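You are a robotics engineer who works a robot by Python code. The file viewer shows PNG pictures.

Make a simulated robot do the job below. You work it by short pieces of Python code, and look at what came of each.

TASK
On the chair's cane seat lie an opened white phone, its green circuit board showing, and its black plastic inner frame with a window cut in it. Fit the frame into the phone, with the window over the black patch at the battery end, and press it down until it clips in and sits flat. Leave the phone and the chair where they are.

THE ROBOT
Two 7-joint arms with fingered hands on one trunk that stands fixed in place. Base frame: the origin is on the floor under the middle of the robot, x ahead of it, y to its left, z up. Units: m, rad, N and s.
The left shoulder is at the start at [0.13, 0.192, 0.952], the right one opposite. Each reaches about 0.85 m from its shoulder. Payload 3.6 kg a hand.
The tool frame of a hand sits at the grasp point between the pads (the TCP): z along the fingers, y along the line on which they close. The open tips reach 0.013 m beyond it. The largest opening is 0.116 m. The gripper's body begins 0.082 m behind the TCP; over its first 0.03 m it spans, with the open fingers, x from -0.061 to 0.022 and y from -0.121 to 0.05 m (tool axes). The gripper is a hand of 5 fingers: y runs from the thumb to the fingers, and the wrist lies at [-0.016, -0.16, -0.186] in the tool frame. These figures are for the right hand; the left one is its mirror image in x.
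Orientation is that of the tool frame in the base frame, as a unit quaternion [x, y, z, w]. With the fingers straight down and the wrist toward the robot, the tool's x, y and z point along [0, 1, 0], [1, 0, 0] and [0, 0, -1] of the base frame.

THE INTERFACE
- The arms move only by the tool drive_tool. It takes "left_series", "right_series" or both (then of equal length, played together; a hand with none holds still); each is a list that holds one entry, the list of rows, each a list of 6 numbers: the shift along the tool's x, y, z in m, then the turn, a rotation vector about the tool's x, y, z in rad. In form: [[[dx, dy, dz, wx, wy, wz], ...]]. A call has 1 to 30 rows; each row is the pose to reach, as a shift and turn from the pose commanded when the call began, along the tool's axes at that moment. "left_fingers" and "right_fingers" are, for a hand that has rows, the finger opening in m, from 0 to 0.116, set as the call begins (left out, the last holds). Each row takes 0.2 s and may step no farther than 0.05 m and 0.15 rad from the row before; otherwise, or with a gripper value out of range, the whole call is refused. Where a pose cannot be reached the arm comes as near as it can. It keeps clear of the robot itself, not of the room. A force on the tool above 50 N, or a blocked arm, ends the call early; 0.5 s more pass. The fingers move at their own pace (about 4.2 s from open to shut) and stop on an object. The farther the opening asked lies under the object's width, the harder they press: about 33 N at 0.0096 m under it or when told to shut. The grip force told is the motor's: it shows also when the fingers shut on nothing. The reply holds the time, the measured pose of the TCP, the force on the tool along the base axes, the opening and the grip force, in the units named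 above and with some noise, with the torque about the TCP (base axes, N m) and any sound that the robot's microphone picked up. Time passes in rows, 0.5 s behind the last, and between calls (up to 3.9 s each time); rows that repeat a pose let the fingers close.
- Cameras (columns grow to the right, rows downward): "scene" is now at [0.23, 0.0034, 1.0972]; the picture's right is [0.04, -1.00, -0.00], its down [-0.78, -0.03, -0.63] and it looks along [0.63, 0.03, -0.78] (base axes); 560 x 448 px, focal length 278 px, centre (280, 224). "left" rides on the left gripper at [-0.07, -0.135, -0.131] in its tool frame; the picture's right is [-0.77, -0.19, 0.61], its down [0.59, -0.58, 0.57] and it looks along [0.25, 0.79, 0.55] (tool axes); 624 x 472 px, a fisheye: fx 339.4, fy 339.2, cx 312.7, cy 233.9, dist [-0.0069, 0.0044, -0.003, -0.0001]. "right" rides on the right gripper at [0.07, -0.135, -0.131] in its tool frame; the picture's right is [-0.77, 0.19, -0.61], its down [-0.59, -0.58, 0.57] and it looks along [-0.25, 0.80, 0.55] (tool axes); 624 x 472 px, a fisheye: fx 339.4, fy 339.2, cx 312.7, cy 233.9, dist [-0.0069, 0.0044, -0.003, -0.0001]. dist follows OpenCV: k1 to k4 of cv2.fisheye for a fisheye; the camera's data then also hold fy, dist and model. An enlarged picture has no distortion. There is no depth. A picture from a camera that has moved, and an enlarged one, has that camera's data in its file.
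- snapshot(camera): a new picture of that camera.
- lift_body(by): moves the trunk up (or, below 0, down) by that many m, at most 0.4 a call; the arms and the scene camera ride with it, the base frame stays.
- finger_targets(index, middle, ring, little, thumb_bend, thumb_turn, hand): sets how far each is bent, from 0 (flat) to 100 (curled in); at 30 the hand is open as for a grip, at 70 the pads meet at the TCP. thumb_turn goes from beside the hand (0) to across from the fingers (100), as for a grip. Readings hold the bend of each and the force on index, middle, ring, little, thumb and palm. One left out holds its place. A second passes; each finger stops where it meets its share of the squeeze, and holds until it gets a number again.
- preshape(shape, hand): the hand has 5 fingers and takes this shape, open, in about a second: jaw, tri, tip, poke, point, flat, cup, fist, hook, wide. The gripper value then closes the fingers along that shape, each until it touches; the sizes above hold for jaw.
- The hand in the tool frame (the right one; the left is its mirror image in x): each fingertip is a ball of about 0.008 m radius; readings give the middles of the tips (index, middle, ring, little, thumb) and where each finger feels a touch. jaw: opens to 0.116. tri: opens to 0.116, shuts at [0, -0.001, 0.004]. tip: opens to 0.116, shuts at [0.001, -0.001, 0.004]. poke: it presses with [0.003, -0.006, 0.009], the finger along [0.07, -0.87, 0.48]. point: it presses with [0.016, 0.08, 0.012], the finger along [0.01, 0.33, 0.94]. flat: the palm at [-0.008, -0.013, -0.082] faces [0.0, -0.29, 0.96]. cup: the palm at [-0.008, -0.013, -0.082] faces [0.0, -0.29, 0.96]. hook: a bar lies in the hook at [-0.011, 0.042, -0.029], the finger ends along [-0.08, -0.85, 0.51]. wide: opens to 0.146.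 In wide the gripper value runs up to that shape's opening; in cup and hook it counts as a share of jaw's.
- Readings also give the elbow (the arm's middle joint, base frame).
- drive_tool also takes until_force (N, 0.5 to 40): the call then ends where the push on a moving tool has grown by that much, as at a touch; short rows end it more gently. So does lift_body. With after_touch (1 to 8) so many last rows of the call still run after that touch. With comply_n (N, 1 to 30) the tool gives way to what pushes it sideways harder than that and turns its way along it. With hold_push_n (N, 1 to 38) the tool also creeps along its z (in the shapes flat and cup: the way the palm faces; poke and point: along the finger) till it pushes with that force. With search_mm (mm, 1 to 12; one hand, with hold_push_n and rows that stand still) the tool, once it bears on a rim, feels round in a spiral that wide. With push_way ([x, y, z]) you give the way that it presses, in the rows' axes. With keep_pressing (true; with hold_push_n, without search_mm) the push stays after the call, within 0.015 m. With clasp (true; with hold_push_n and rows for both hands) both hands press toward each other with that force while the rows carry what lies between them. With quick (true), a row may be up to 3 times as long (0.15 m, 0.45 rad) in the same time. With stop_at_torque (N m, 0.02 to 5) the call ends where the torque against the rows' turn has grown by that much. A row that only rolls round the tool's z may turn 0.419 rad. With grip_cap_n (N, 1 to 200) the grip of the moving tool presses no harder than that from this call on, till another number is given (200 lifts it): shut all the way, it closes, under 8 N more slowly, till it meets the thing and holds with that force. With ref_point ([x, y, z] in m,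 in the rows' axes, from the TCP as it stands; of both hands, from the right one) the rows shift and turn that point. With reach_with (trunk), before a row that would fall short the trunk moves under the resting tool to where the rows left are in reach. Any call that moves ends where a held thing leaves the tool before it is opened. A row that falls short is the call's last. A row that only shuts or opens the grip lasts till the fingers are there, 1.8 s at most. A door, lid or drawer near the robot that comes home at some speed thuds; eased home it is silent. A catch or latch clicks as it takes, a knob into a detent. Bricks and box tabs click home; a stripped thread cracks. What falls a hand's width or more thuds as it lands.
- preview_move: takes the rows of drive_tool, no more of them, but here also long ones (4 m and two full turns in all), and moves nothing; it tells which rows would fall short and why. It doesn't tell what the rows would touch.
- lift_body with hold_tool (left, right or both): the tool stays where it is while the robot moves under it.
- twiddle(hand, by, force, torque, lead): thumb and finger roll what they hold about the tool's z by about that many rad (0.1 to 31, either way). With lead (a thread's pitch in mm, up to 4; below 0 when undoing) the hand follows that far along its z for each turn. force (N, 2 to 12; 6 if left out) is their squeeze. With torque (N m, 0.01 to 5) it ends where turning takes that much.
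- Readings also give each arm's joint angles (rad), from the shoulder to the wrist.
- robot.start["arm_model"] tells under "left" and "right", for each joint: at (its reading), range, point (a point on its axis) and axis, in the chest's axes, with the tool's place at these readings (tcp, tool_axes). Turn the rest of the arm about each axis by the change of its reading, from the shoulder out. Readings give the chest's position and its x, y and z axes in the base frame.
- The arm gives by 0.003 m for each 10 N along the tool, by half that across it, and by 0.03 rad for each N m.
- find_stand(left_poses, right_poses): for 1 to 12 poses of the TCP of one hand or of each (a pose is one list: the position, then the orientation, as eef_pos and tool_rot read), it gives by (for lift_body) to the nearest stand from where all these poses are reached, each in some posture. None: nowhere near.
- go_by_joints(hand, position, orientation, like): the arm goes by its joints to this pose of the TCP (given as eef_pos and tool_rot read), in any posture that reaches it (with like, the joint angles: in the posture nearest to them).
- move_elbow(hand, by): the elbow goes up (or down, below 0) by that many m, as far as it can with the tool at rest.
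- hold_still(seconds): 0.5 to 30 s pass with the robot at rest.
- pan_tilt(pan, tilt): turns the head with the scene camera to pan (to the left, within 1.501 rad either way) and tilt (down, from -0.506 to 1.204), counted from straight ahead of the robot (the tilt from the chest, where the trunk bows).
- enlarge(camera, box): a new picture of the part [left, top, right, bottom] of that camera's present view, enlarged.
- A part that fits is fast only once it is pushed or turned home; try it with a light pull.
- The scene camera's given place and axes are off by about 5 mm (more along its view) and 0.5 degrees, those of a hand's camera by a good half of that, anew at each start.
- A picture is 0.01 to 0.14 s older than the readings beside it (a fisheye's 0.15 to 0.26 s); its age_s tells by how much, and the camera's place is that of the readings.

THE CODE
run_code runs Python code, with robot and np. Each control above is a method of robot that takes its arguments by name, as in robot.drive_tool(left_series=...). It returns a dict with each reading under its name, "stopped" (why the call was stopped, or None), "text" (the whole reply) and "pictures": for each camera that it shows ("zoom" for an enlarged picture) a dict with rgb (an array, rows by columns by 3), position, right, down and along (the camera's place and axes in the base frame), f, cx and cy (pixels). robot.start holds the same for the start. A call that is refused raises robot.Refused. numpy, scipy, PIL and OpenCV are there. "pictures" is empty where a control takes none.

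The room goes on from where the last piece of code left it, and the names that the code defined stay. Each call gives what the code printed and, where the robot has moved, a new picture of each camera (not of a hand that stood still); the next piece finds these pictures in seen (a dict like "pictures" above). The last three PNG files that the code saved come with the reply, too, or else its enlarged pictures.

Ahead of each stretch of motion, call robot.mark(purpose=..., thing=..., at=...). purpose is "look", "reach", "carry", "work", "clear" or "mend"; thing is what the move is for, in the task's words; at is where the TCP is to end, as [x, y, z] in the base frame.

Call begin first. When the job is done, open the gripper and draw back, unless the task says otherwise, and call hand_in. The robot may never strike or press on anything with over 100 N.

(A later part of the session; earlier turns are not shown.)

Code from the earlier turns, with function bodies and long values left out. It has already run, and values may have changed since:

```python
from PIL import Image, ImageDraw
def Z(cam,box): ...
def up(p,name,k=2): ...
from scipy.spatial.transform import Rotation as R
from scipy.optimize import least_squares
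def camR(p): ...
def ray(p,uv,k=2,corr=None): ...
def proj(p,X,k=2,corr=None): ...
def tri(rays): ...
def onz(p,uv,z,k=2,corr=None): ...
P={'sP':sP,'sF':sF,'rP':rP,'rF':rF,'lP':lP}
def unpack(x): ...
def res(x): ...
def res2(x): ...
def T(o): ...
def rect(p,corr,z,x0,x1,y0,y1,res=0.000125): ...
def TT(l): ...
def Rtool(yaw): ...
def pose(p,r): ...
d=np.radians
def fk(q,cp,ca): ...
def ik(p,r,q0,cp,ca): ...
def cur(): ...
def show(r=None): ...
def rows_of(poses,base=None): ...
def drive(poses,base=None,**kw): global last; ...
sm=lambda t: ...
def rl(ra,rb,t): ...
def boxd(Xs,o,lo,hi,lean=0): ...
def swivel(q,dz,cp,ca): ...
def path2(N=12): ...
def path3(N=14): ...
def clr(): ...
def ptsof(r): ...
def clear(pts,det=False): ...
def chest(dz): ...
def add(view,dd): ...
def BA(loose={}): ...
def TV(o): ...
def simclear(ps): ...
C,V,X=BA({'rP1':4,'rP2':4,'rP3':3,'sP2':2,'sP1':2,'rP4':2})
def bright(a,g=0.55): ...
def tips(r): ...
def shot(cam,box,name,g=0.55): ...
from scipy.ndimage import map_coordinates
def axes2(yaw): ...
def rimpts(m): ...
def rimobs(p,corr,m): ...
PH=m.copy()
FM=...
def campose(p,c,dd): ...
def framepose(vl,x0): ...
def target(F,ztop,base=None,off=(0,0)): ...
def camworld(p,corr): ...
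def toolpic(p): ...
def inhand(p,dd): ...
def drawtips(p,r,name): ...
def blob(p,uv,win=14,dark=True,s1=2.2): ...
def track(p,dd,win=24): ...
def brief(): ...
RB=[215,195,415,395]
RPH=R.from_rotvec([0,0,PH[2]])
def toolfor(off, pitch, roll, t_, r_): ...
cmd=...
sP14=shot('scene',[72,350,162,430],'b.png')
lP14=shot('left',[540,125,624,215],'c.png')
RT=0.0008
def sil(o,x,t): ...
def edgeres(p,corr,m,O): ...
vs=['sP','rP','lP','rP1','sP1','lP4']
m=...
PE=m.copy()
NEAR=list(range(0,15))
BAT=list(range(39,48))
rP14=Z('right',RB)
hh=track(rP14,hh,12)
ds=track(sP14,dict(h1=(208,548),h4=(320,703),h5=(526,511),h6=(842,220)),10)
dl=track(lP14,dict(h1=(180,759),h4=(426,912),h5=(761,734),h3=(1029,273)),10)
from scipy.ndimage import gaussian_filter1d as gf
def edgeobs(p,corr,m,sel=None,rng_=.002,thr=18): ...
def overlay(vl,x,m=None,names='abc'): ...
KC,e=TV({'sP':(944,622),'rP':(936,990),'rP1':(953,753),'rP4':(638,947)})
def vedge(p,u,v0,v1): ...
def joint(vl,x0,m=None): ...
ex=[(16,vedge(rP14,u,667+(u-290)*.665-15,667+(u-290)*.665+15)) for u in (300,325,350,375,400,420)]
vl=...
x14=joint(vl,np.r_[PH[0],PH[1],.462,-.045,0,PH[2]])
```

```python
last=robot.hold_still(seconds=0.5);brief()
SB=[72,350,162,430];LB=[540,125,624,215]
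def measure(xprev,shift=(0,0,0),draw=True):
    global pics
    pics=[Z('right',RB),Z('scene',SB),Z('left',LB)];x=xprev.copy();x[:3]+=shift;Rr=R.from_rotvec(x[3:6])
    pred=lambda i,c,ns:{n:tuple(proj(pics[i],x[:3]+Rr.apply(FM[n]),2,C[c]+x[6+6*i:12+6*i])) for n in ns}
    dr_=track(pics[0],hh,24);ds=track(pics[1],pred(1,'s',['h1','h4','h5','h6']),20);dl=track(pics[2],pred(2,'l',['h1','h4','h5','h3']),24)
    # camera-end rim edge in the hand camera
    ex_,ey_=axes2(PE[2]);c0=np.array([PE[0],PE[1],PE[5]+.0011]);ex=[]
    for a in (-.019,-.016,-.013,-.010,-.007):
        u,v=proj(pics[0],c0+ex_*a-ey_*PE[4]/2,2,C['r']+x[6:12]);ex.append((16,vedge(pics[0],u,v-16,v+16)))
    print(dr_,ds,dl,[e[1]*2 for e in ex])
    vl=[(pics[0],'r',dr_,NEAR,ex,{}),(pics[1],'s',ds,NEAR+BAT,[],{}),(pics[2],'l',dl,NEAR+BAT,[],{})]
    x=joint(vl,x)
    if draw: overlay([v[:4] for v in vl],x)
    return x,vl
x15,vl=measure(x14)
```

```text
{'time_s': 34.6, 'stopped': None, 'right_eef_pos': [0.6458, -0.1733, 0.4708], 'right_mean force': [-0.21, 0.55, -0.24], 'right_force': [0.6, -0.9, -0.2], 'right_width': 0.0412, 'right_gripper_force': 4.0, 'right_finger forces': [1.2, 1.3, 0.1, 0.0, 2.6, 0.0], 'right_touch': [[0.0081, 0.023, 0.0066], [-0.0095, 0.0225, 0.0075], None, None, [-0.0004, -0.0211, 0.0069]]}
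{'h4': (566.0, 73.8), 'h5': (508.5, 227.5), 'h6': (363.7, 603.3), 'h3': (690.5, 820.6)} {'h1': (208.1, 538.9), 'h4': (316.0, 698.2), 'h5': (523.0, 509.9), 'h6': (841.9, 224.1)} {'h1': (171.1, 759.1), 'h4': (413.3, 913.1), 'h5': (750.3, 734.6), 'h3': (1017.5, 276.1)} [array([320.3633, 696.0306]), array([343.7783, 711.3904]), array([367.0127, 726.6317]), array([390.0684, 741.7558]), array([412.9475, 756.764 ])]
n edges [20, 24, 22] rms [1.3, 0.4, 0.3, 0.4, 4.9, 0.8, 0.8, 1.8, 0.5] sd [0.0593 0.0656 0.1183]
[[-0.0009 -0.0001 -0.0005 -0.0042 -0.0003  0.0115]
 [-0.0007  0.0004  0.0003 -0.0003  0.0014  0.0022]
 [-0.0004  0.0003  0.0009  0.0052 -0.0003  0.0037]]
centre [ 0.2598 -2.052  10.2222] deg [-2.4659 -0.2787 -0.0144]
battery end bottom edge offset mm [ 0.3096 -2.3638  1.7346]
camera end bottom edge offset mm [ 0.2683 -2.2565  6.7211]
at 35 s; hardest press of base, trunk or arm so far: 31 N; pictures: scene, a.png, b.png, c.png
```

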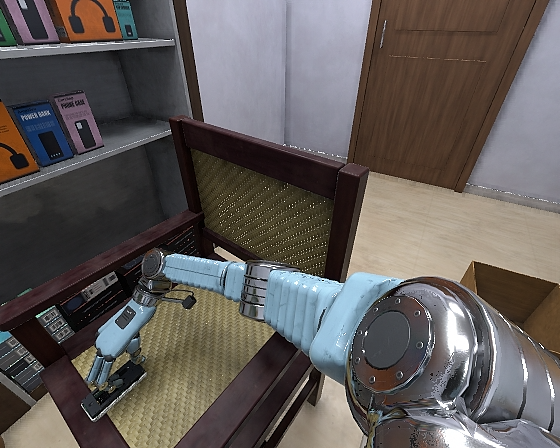

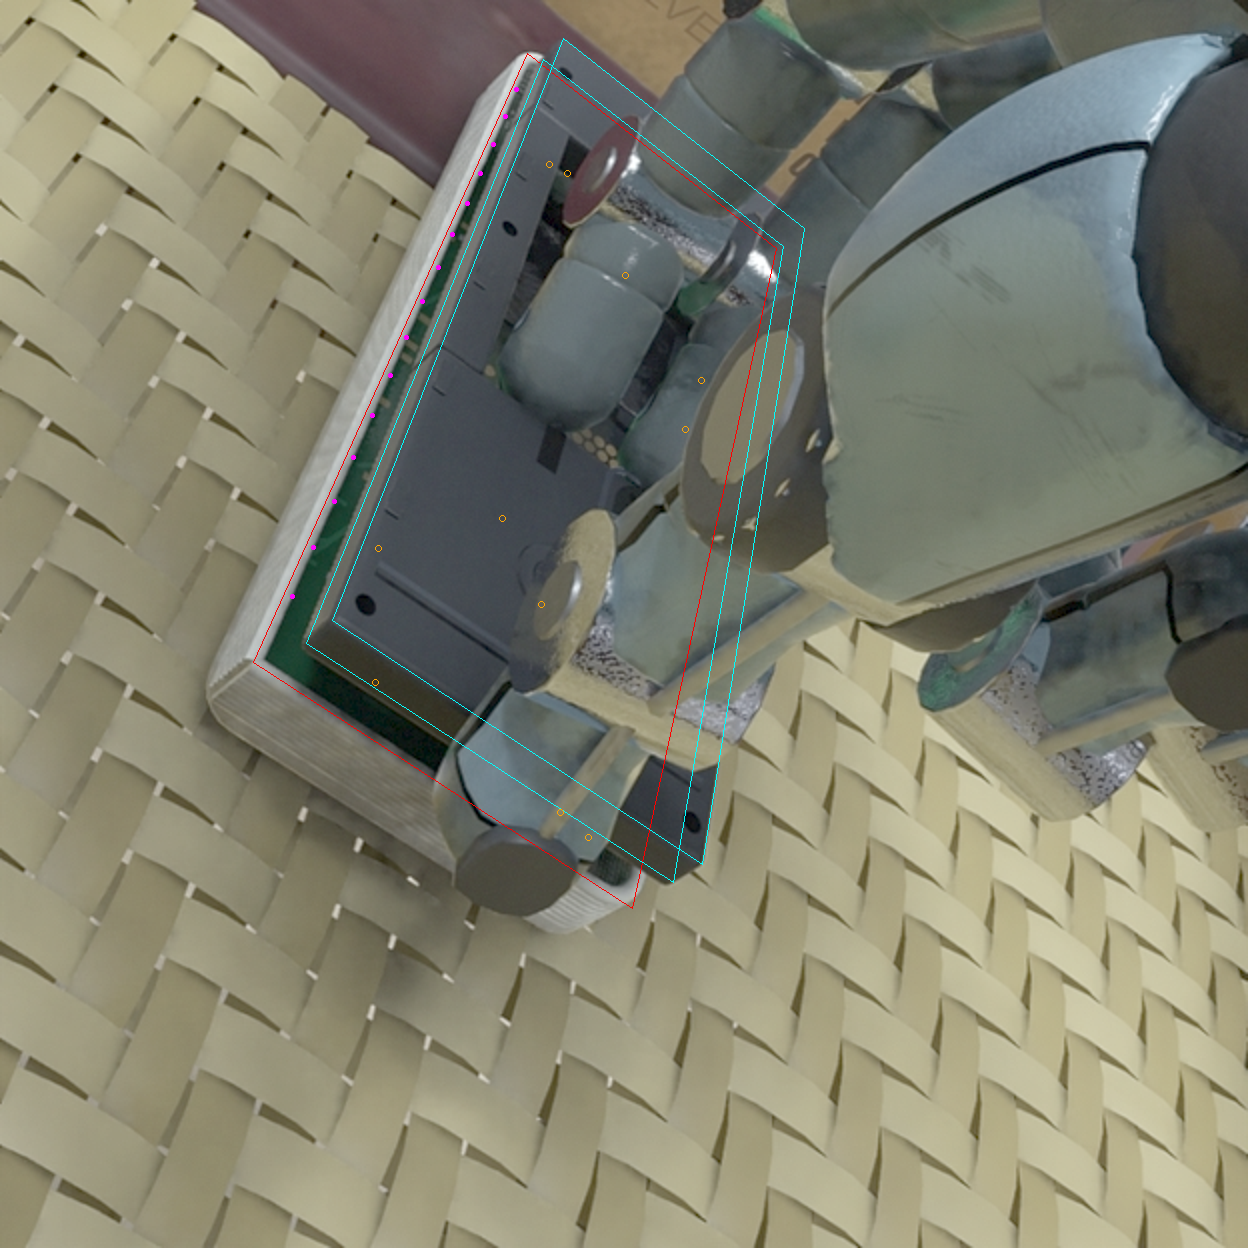

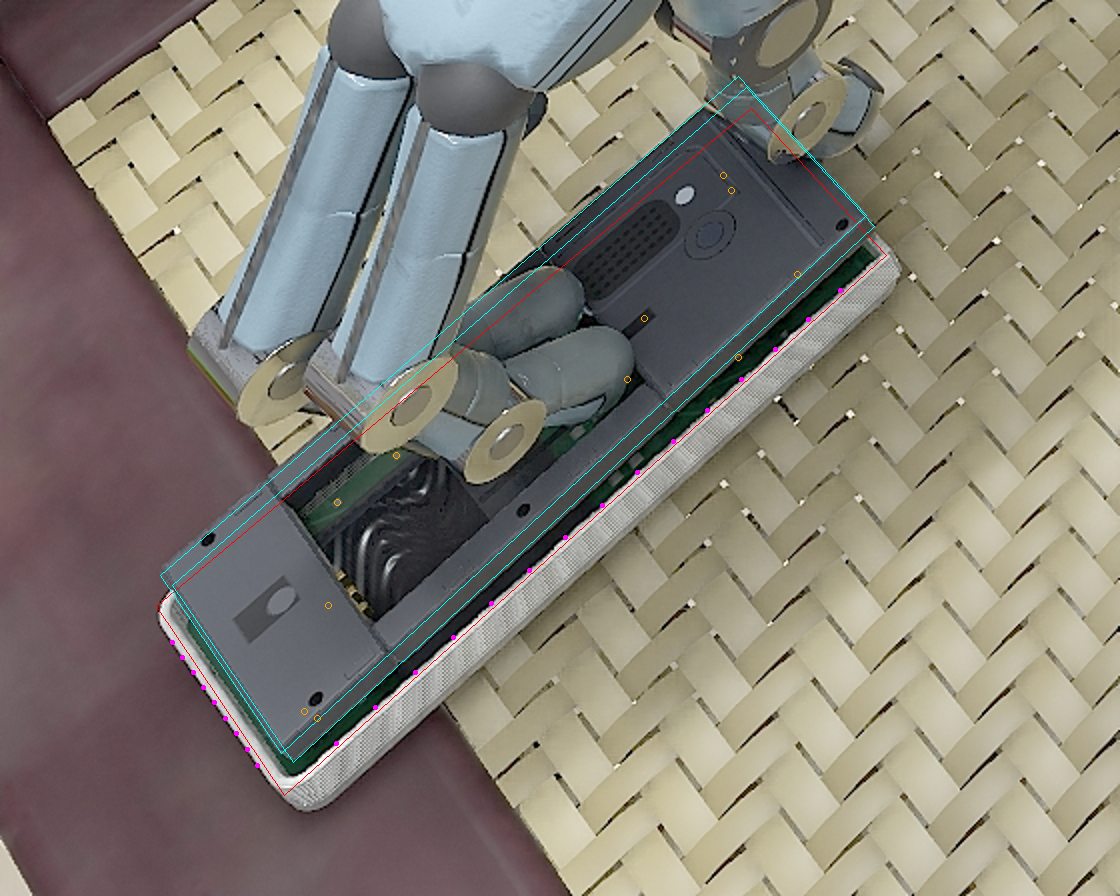

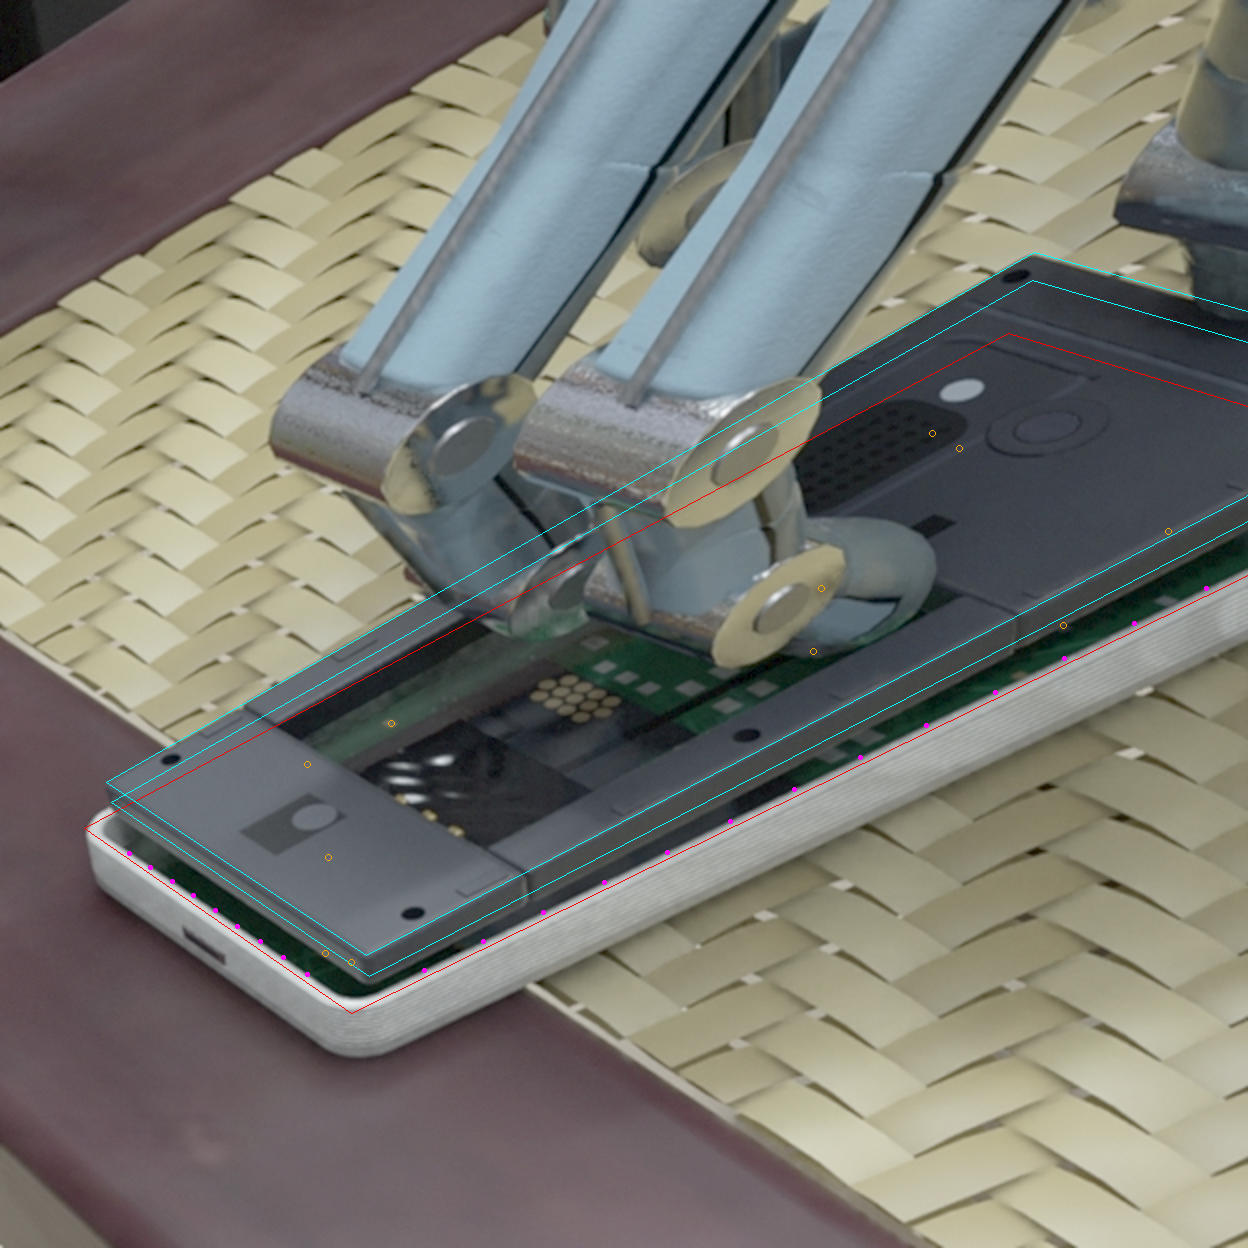

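```python
xa=joint([vl[0],vl[2]],x15[:6])
i=1;print(proj(vl[1][0],xa[:3]+R.from_rotvec(xa[3:6]).apply([FM[k] for k in vl[1][2]]),2,C['s']+x15[12:18])-np.array(list(vl[1][2].values())))
print([p['age_s'] for p in pics])
s2=shot('scene',SB,'a.png');print(track(s2,vl[1][2],14))
```

```text
n edges [20, 22] rms [1.2, 0.5, 0.4, 0.8, 1.1, 0.4] sd [0.062  0.0787 0.1086]
[[-0.0012  0.     -0.0004 -0.0036  0.0008  0.0095]
 [ 0.0003  0.0004  0.0014  0.0047 -0.0004  0.0031]]
centre [ 0.1951 -1.9427 10.1112] deg [-2.4673 -0.2883  0.1198]
battery end bottom edge offset mm [ 0.1108 -2.2548  1.6218]
camera end bottom edge offset mm [ 0.3404 -2.1471  6.6118]
[[-0.058   9.4505]
 [ 2.5947  7.0694]
 [ 1.9184  4.2771]
 [-0.0326  0.3403]]
[0.223, 0.034, 0.207]
{'h1': (208.1, 538.9), 'h4': (315.7, 698.1), 'h5': (523.1, 509.9), 'h6': (841.9, 224.1)}
at 35 s; hardest press of base, trunk or arm so far: 31 N; pictures: a.png
```

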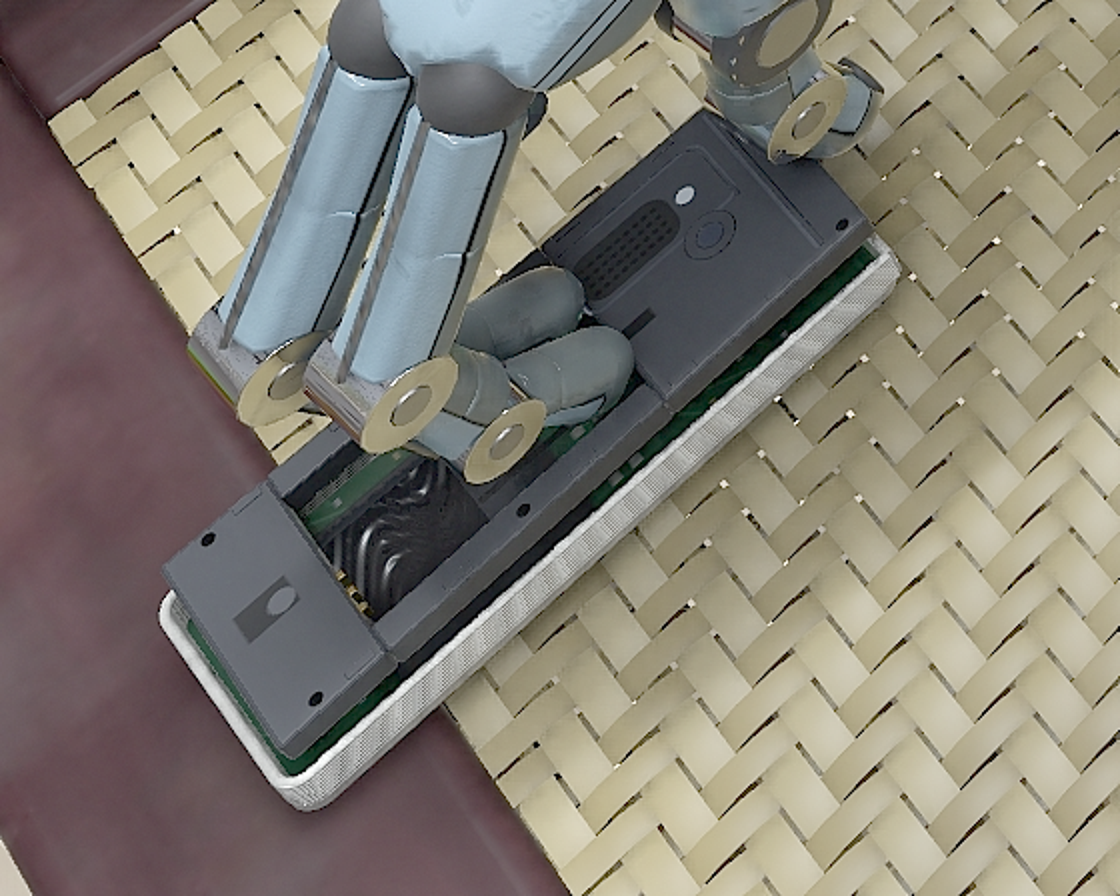

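```python
def nudge(dv,rot=(0,0,0),about=None,n=4,tail=3,**kw):
    global cmd
    p,r=cmd;dv=RPH.apply(np.array(dv)/1000);about=p if about is None else about;ps=[]
    for t in np.linspace(0,1,n+1)[1:]:
        dR=R.from_rotvec(RPH.apply(d(rot))*t);ps.append((about+dv*t+dR.apply(p-about),dR*r))
    drive(ps+[ps[-1]]*tail,base=cmd,**kw);cmd=ps[-1];brief();return dv
def measure(xprev,shift=(0,0,0)):
    global pics
    pics=[shot('right',RB,'a.png'),shot('left',LB,'b.png')];x=xprev.copy();x[:3]+=shift;Rr=R.from_rotvec(x[3:6])
    pred=lambda i,c,ns:{n:tuple(proj(pics[i],x[:3]+Rr.apply(FM[n]),2,C[c]+x[6+6*i:12+6*i])) for n in ns}
    dr_=track(pics[0],hh,24);dl=track(pics[1],pred(1,'l',['h1','h4','h5','h3']),20)
    ex_,ey_=axes2(PE[2]);c0=np.array([PE[0],PE[1],PE[5]+.0011]);ex=[]
    for a in (-.019,-.016,-.013,-.010,-.007):
        u,v=proj(pics[0],c0+ex_*a-ey_*PE[4]/2,2,C['r']+x[6:12]);ex.append((16,vedge(pics[0],u,v-14,v+14)))
    print(dr_,dl,[e[1]*2 for e in ex])
    vl=[(pics[0],'r',dr_,NEAR,ex,{}),(pics[1],'l',dl,NEAR+BAT,[],{})]
    return joint(vl,x),vl
robot.mark(purpose='carry',thing='black plastic inner frame',at=[0.646,-0.171,0.463])
dv=nudge([-.1,1.3,-4.2])
xb,vl=measure(xa,dv)
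```

```text
{'time_s': 36.0, 'stopped': None, 'right_eef_pos': [0.6455, -0.1724, 0.4668], 'right_mean force': [-0.33, 0.05, -0.16], 'right_force': [-1.0, -0.2, 0.1], 'right_width': 0.0412, 'right_gripper_force': 3.5, 'right_finger forces': [1.1, 1.5, 0.1, 0.0, 2.3, 0.1], 'right_touch': [[0.0089, 0.0227, 0.0066], [-0.0087, 0.0204, 0.0067], None, None, [-0.0007, -0.022, 0.0078]]}
{'h4': (581.7, 74.2), 'h5': (516.7, 228.7), 'h6': (351.9, 602.5), 'h3': (686.7, 821.3)} {'h1': (164.0, 760.5), 'h4': (398.7, 925.0), 'h5': (735.3, 758.4), 'h3': (1022.6, 303.0)} [array([325.7401, 677.9866]), array([349.8021, 695.7742]), array([373.6734, 711.4368]), array([397.3564, 727.9757]), array([420.8532, 743.3925])]
n edges [20, 22] rms [1.1, 1.3, 0.6, 0.8, 0.8, 0.4] sd [0.0705 0.089  0.11  ]
[[-0.0014 -0.     -0.0005 -0.0028  0.0022  0.0078]
 [-0.0003  0.0009  0.0005  0.006   0.0014  0.0028]]
centre [ 0.8056 -1.1694  7.0503] deg [-1.0022 -2.5368 -1.2015]
battery end bottom edge offset mm [ 2.3071 -1.2986  0.0709]
camera end bottom edge offset mm [-0.1671 -1.2554  2.0434]
at 36 s; hardest press of base, trunk or arm so far: 31 N; pictures: scene, right, a.png, b.png
```

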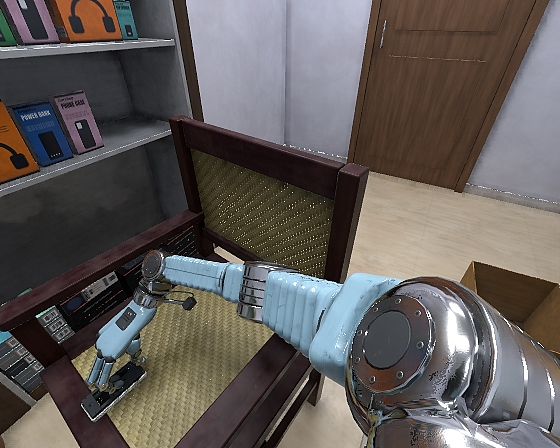

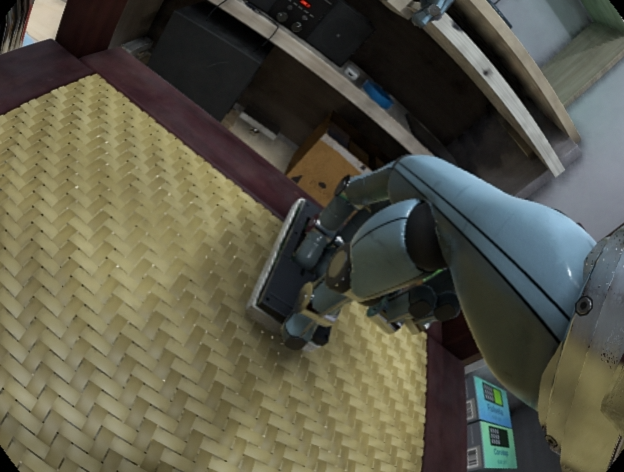

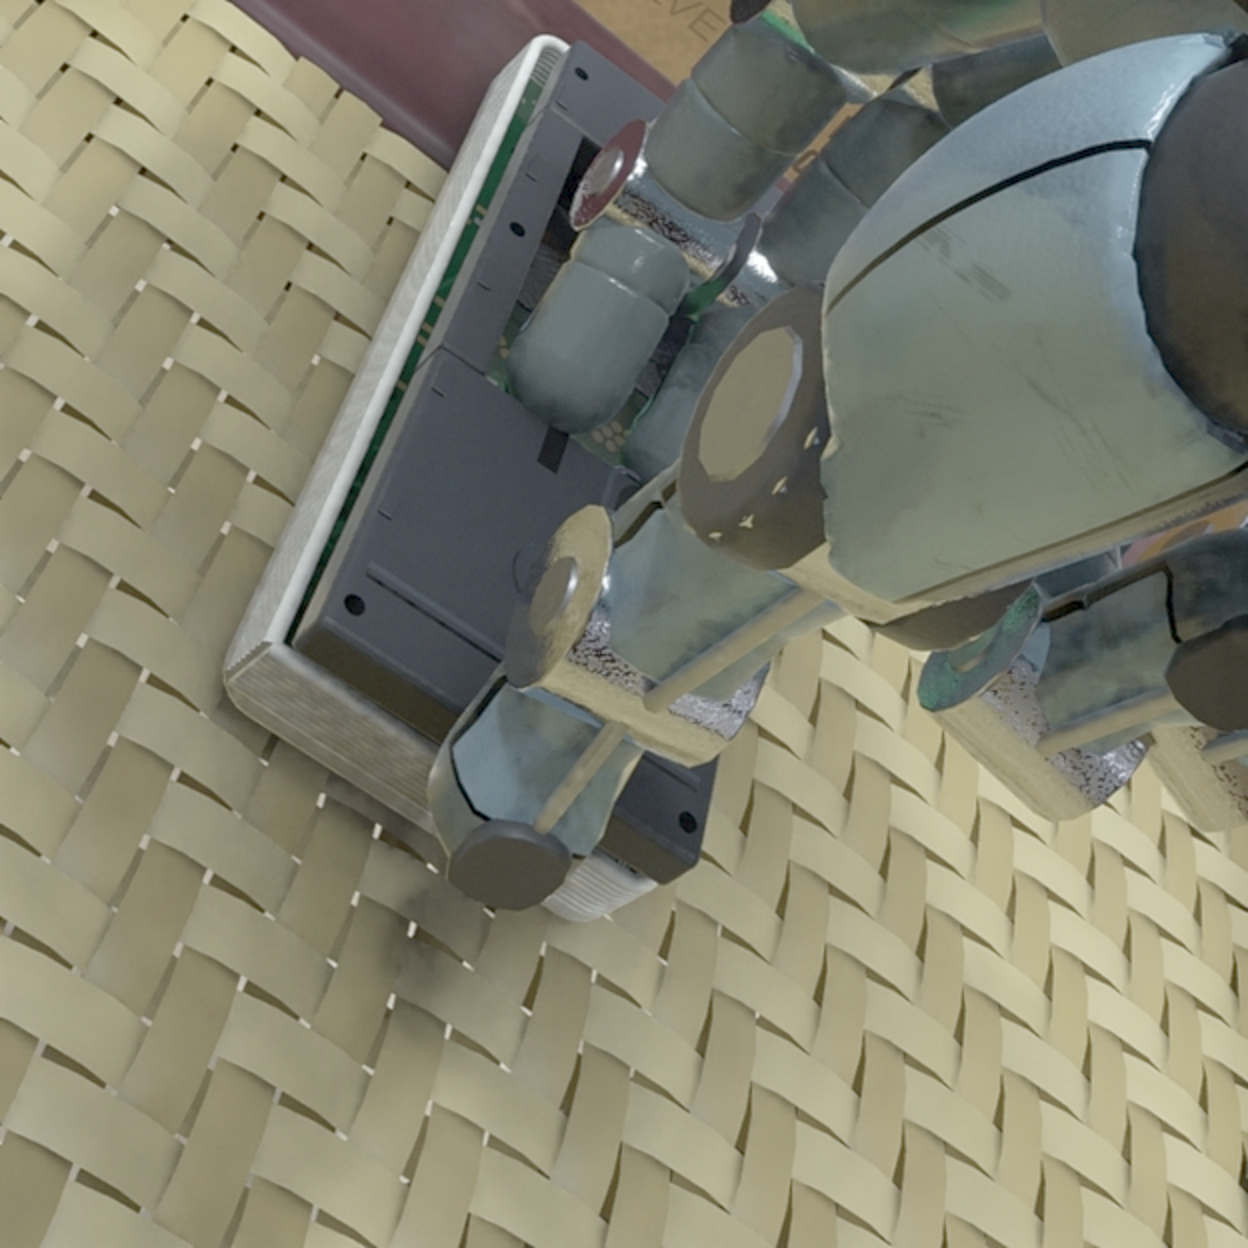

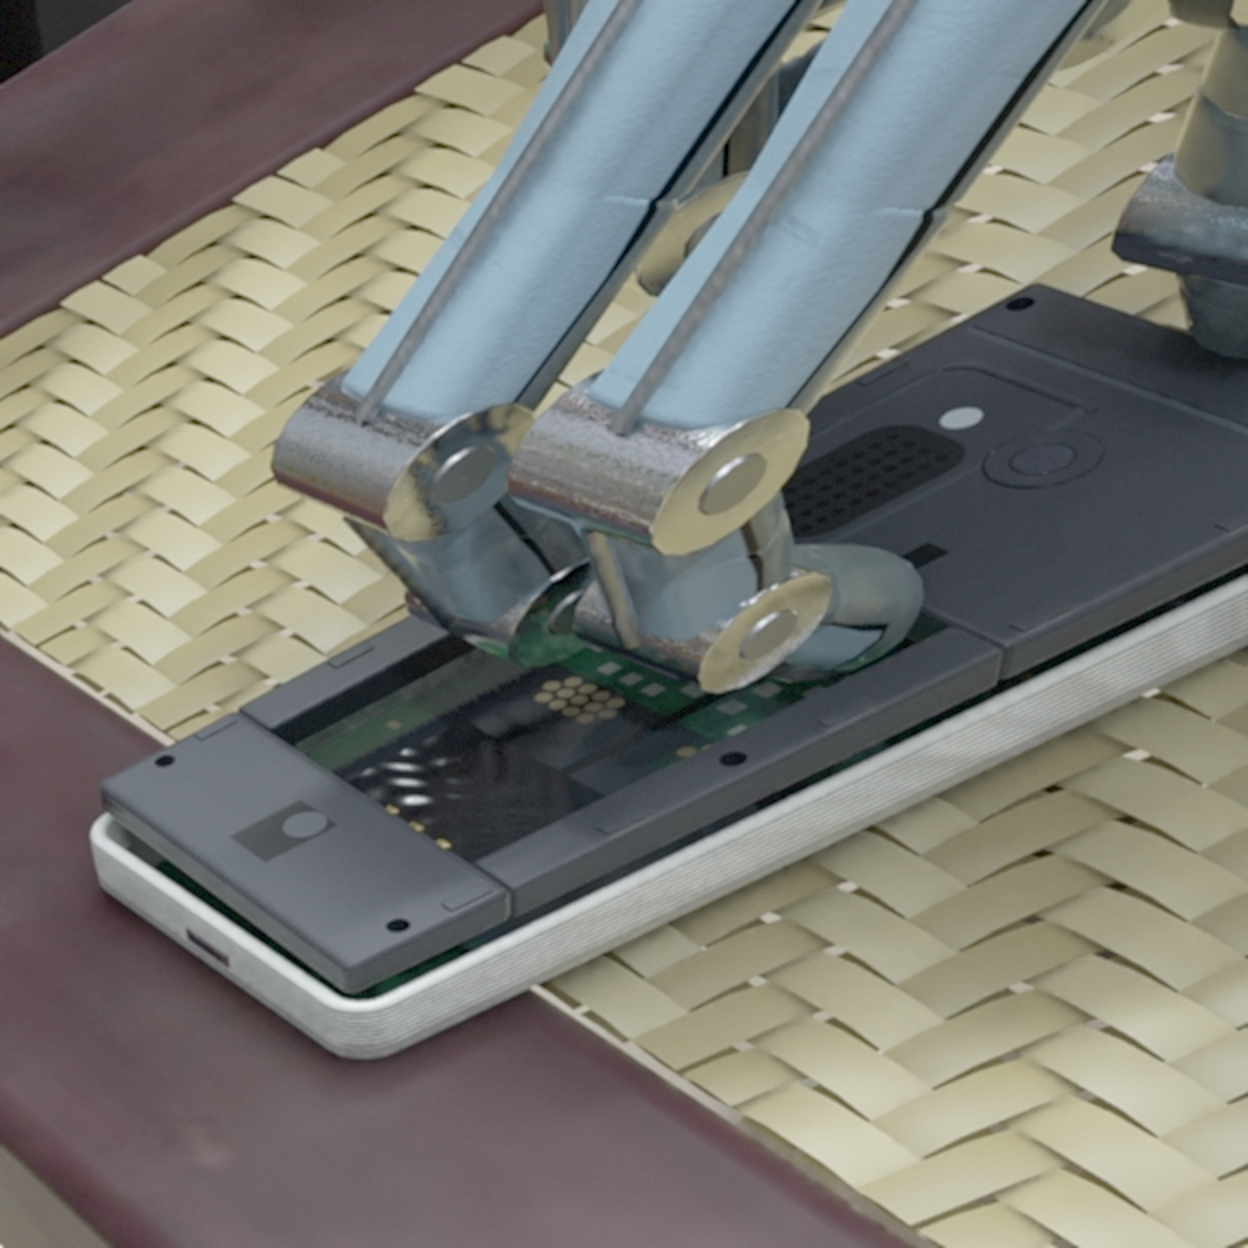

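```python
hh=vl[0][2]
ce=xb[:3]+R.from_rotvec(xb[3:6]).apply([0,-.058,0])
dv=nudge([-.4,1.3,0],rot=(0,0,1.3),about=ce)
xg=xb.copy();xg[5]+=d(1.3);xg[0]-=.0013
xc,vl=measure(xg,dv)
```

```text
{'time_s': 37.5, 'stopped': None, 'right_eef_pos': [0.6456, -0.1706, 0.4666], 'right_mean force': [-0.19, 0.1, 0.13], 'right_force': [-0.2, 0.2, -0.2], 'right_width': 0.0416, 'right_gripper_force': 4.3, 'right_finger forces': [0.9, 1.4, 0.0, 0.0, 2.3, 0.0], 'right_touch': [[0.0092, 0.0224, 0.0077], [-0.0098, 0.0216, 0.007], None, None, [-0.0003, -0.022, 0.0078]]}
{'h4': (577.1, 71.9), 'h5': (515.4, 228.4), 'h6': (359.1, 607.0), 'h3': (688.4, 827.8)} {'h1': (164.6, 786.1), 'h4': (407.8, 942.9), 'h5': (739.9, 771.2), 'h3': (1001.1, 321.1)} [array([337.4367, 691.6175]), array([361.4968, 707.916 ]), array([385.3739, 724.5905]), array([409.0701, 740.6424]), array([432.5873, 756.0732])]
n edges [20, 22] rms [1.5, 1.0, 1.0, 1.0, 0.8, 0.4] sd [0.0666 0.0863 0.1116]
[[-0.0013 -0.0005 -0.0006 -0.0023  0.0071  0.011 ]
 [-0.0003  0.      0.0012  0.0062  0.0024  0.0048]]
centre [-0.2161  0.0534  5.805 ] deg [-1.1676 -0.6962  0.2245]
battery end bottom edge offset mm [-0.3628 -0.0812 -1.3755]
camera end bottom edge offset mm [ 0.0769 -0.0563  0.989 ]
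at 38 s; hardest press of base, trunk or arm so far: 31 N; pictures: scene, a.png, b.png
```

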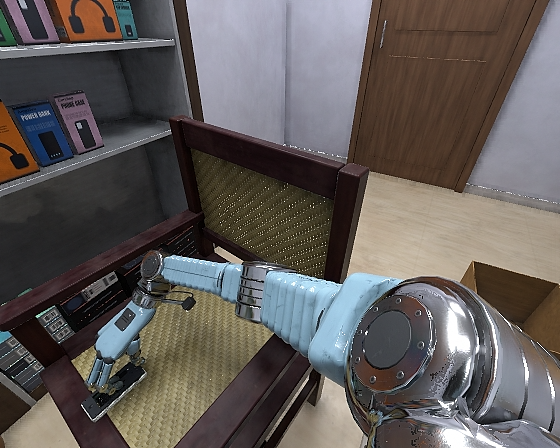

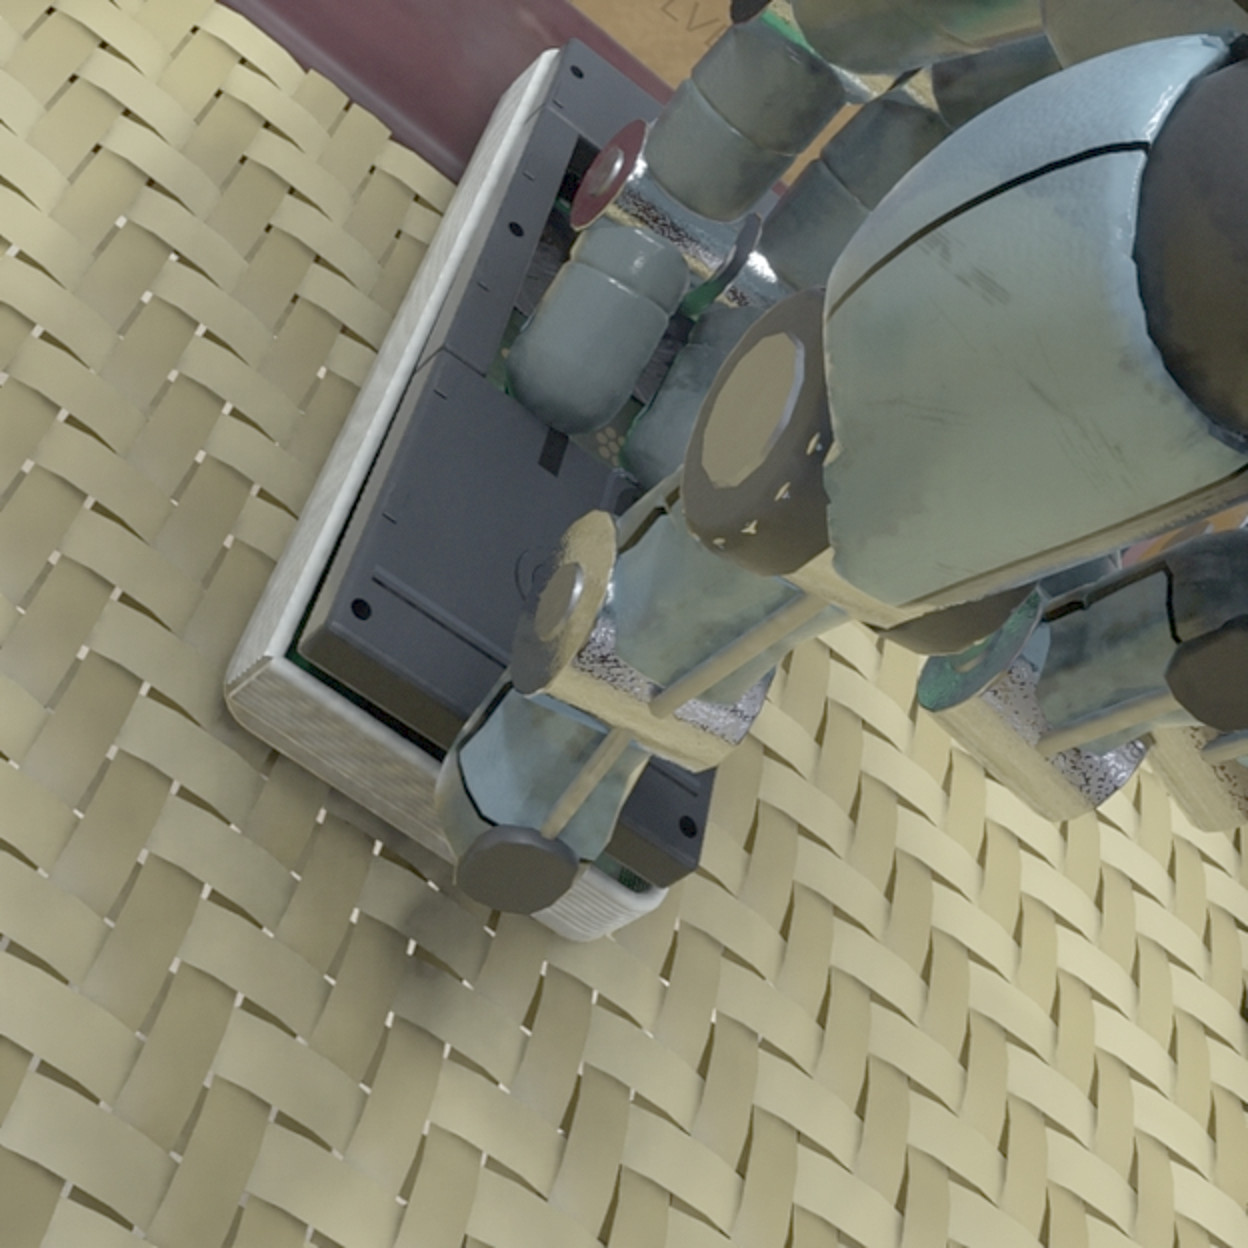

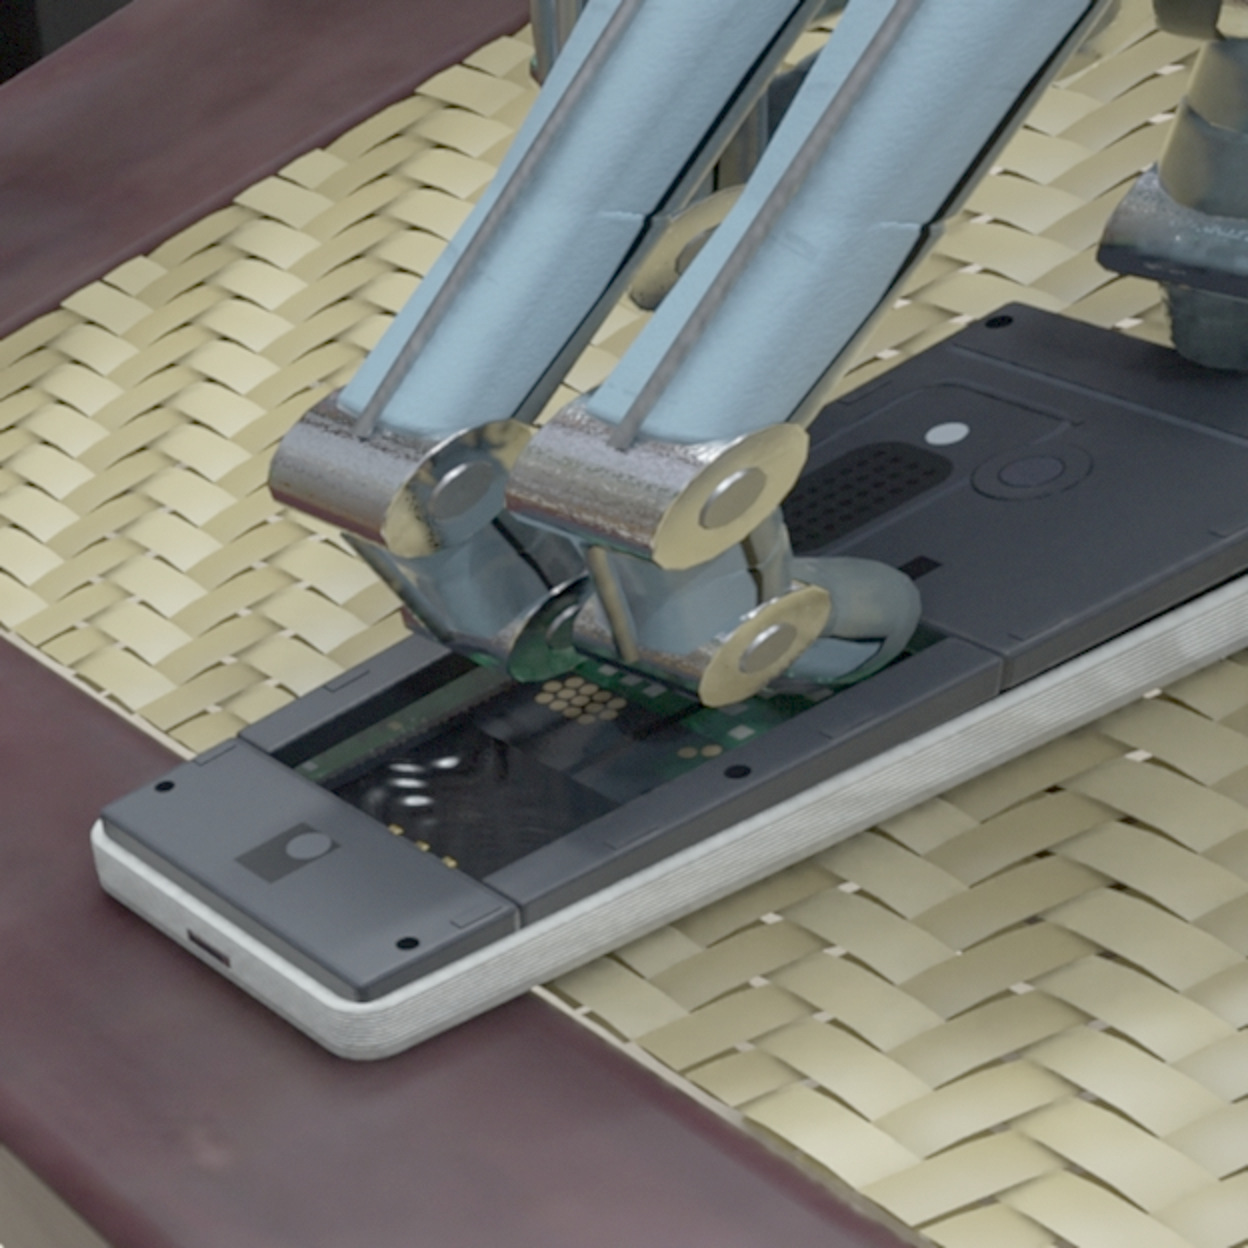

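```python
hh=vl[0][2]
dv=nudge([-.2,.1,-3.0],until_force=2.5)
xd,vl=measure(xc,dv*.8)
```

```text
{'time_s': 39.1, 'stopped': None, 'right_eef_pos': [0.6451, -0.1694, 0.4637], 'right_mean force': [0.25, -0.04, -0.07], 'right_force': [-0.3, -0.2, -0.8], 'right_width': 0.0416, 'right_gripper_force': 4.0, 'right_finger forces': [1.0, 1.4, 0.1, 0.0, 2.3, 0.1], 'right_touch': [[0.0086, 0.0223, 0.0065], [-0.0099, 0.0218, 0.0074], None, None, [0.0001, -0.0218, 0.0074]]}
{'h4': (577.0, 70.7), 'h5': (515.9, 228.3), 'h6': (360.4, 608.1), 'h3': (687.6, 829.1)} {'h1': (167.8, 800.6), 'h4': (409.9, 957.5), 'h5': (740.3, 787.3), 'h3': (993.3, 342.0)} [array([336.6247, 669.9804]), array([360.8428, 686.2676]), array([384.873 , 701.9284]), array([408.7172, 718.4641]), array([432.3779, 733.8764])]
n edges [19, 22] rms [1.1, 0.6, 2.3, 0.9, 1.3, 0.2] sd [0.0667 0.0909 0.1155]
[[-0.0018 -0.0002  0.     -0.0006  0.0049  0.0058]
 [-0.0008  0.0001  0.0007  0.0059  0.0021  0.0041]]
centre [-0.1842  0.2551  2.8808] deg [-1.002  -0.6124  0.5834]
battery end bottom edge offset mm [-0.7041  0.1386 -4.1344]
camera end bottom edge offset mm [ 0.4651  0.1623 -2.1014]
at 39 s; hardest press of base, trunk or arm so far: 31 N; pictures: scene, right, a.png, b.png
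```

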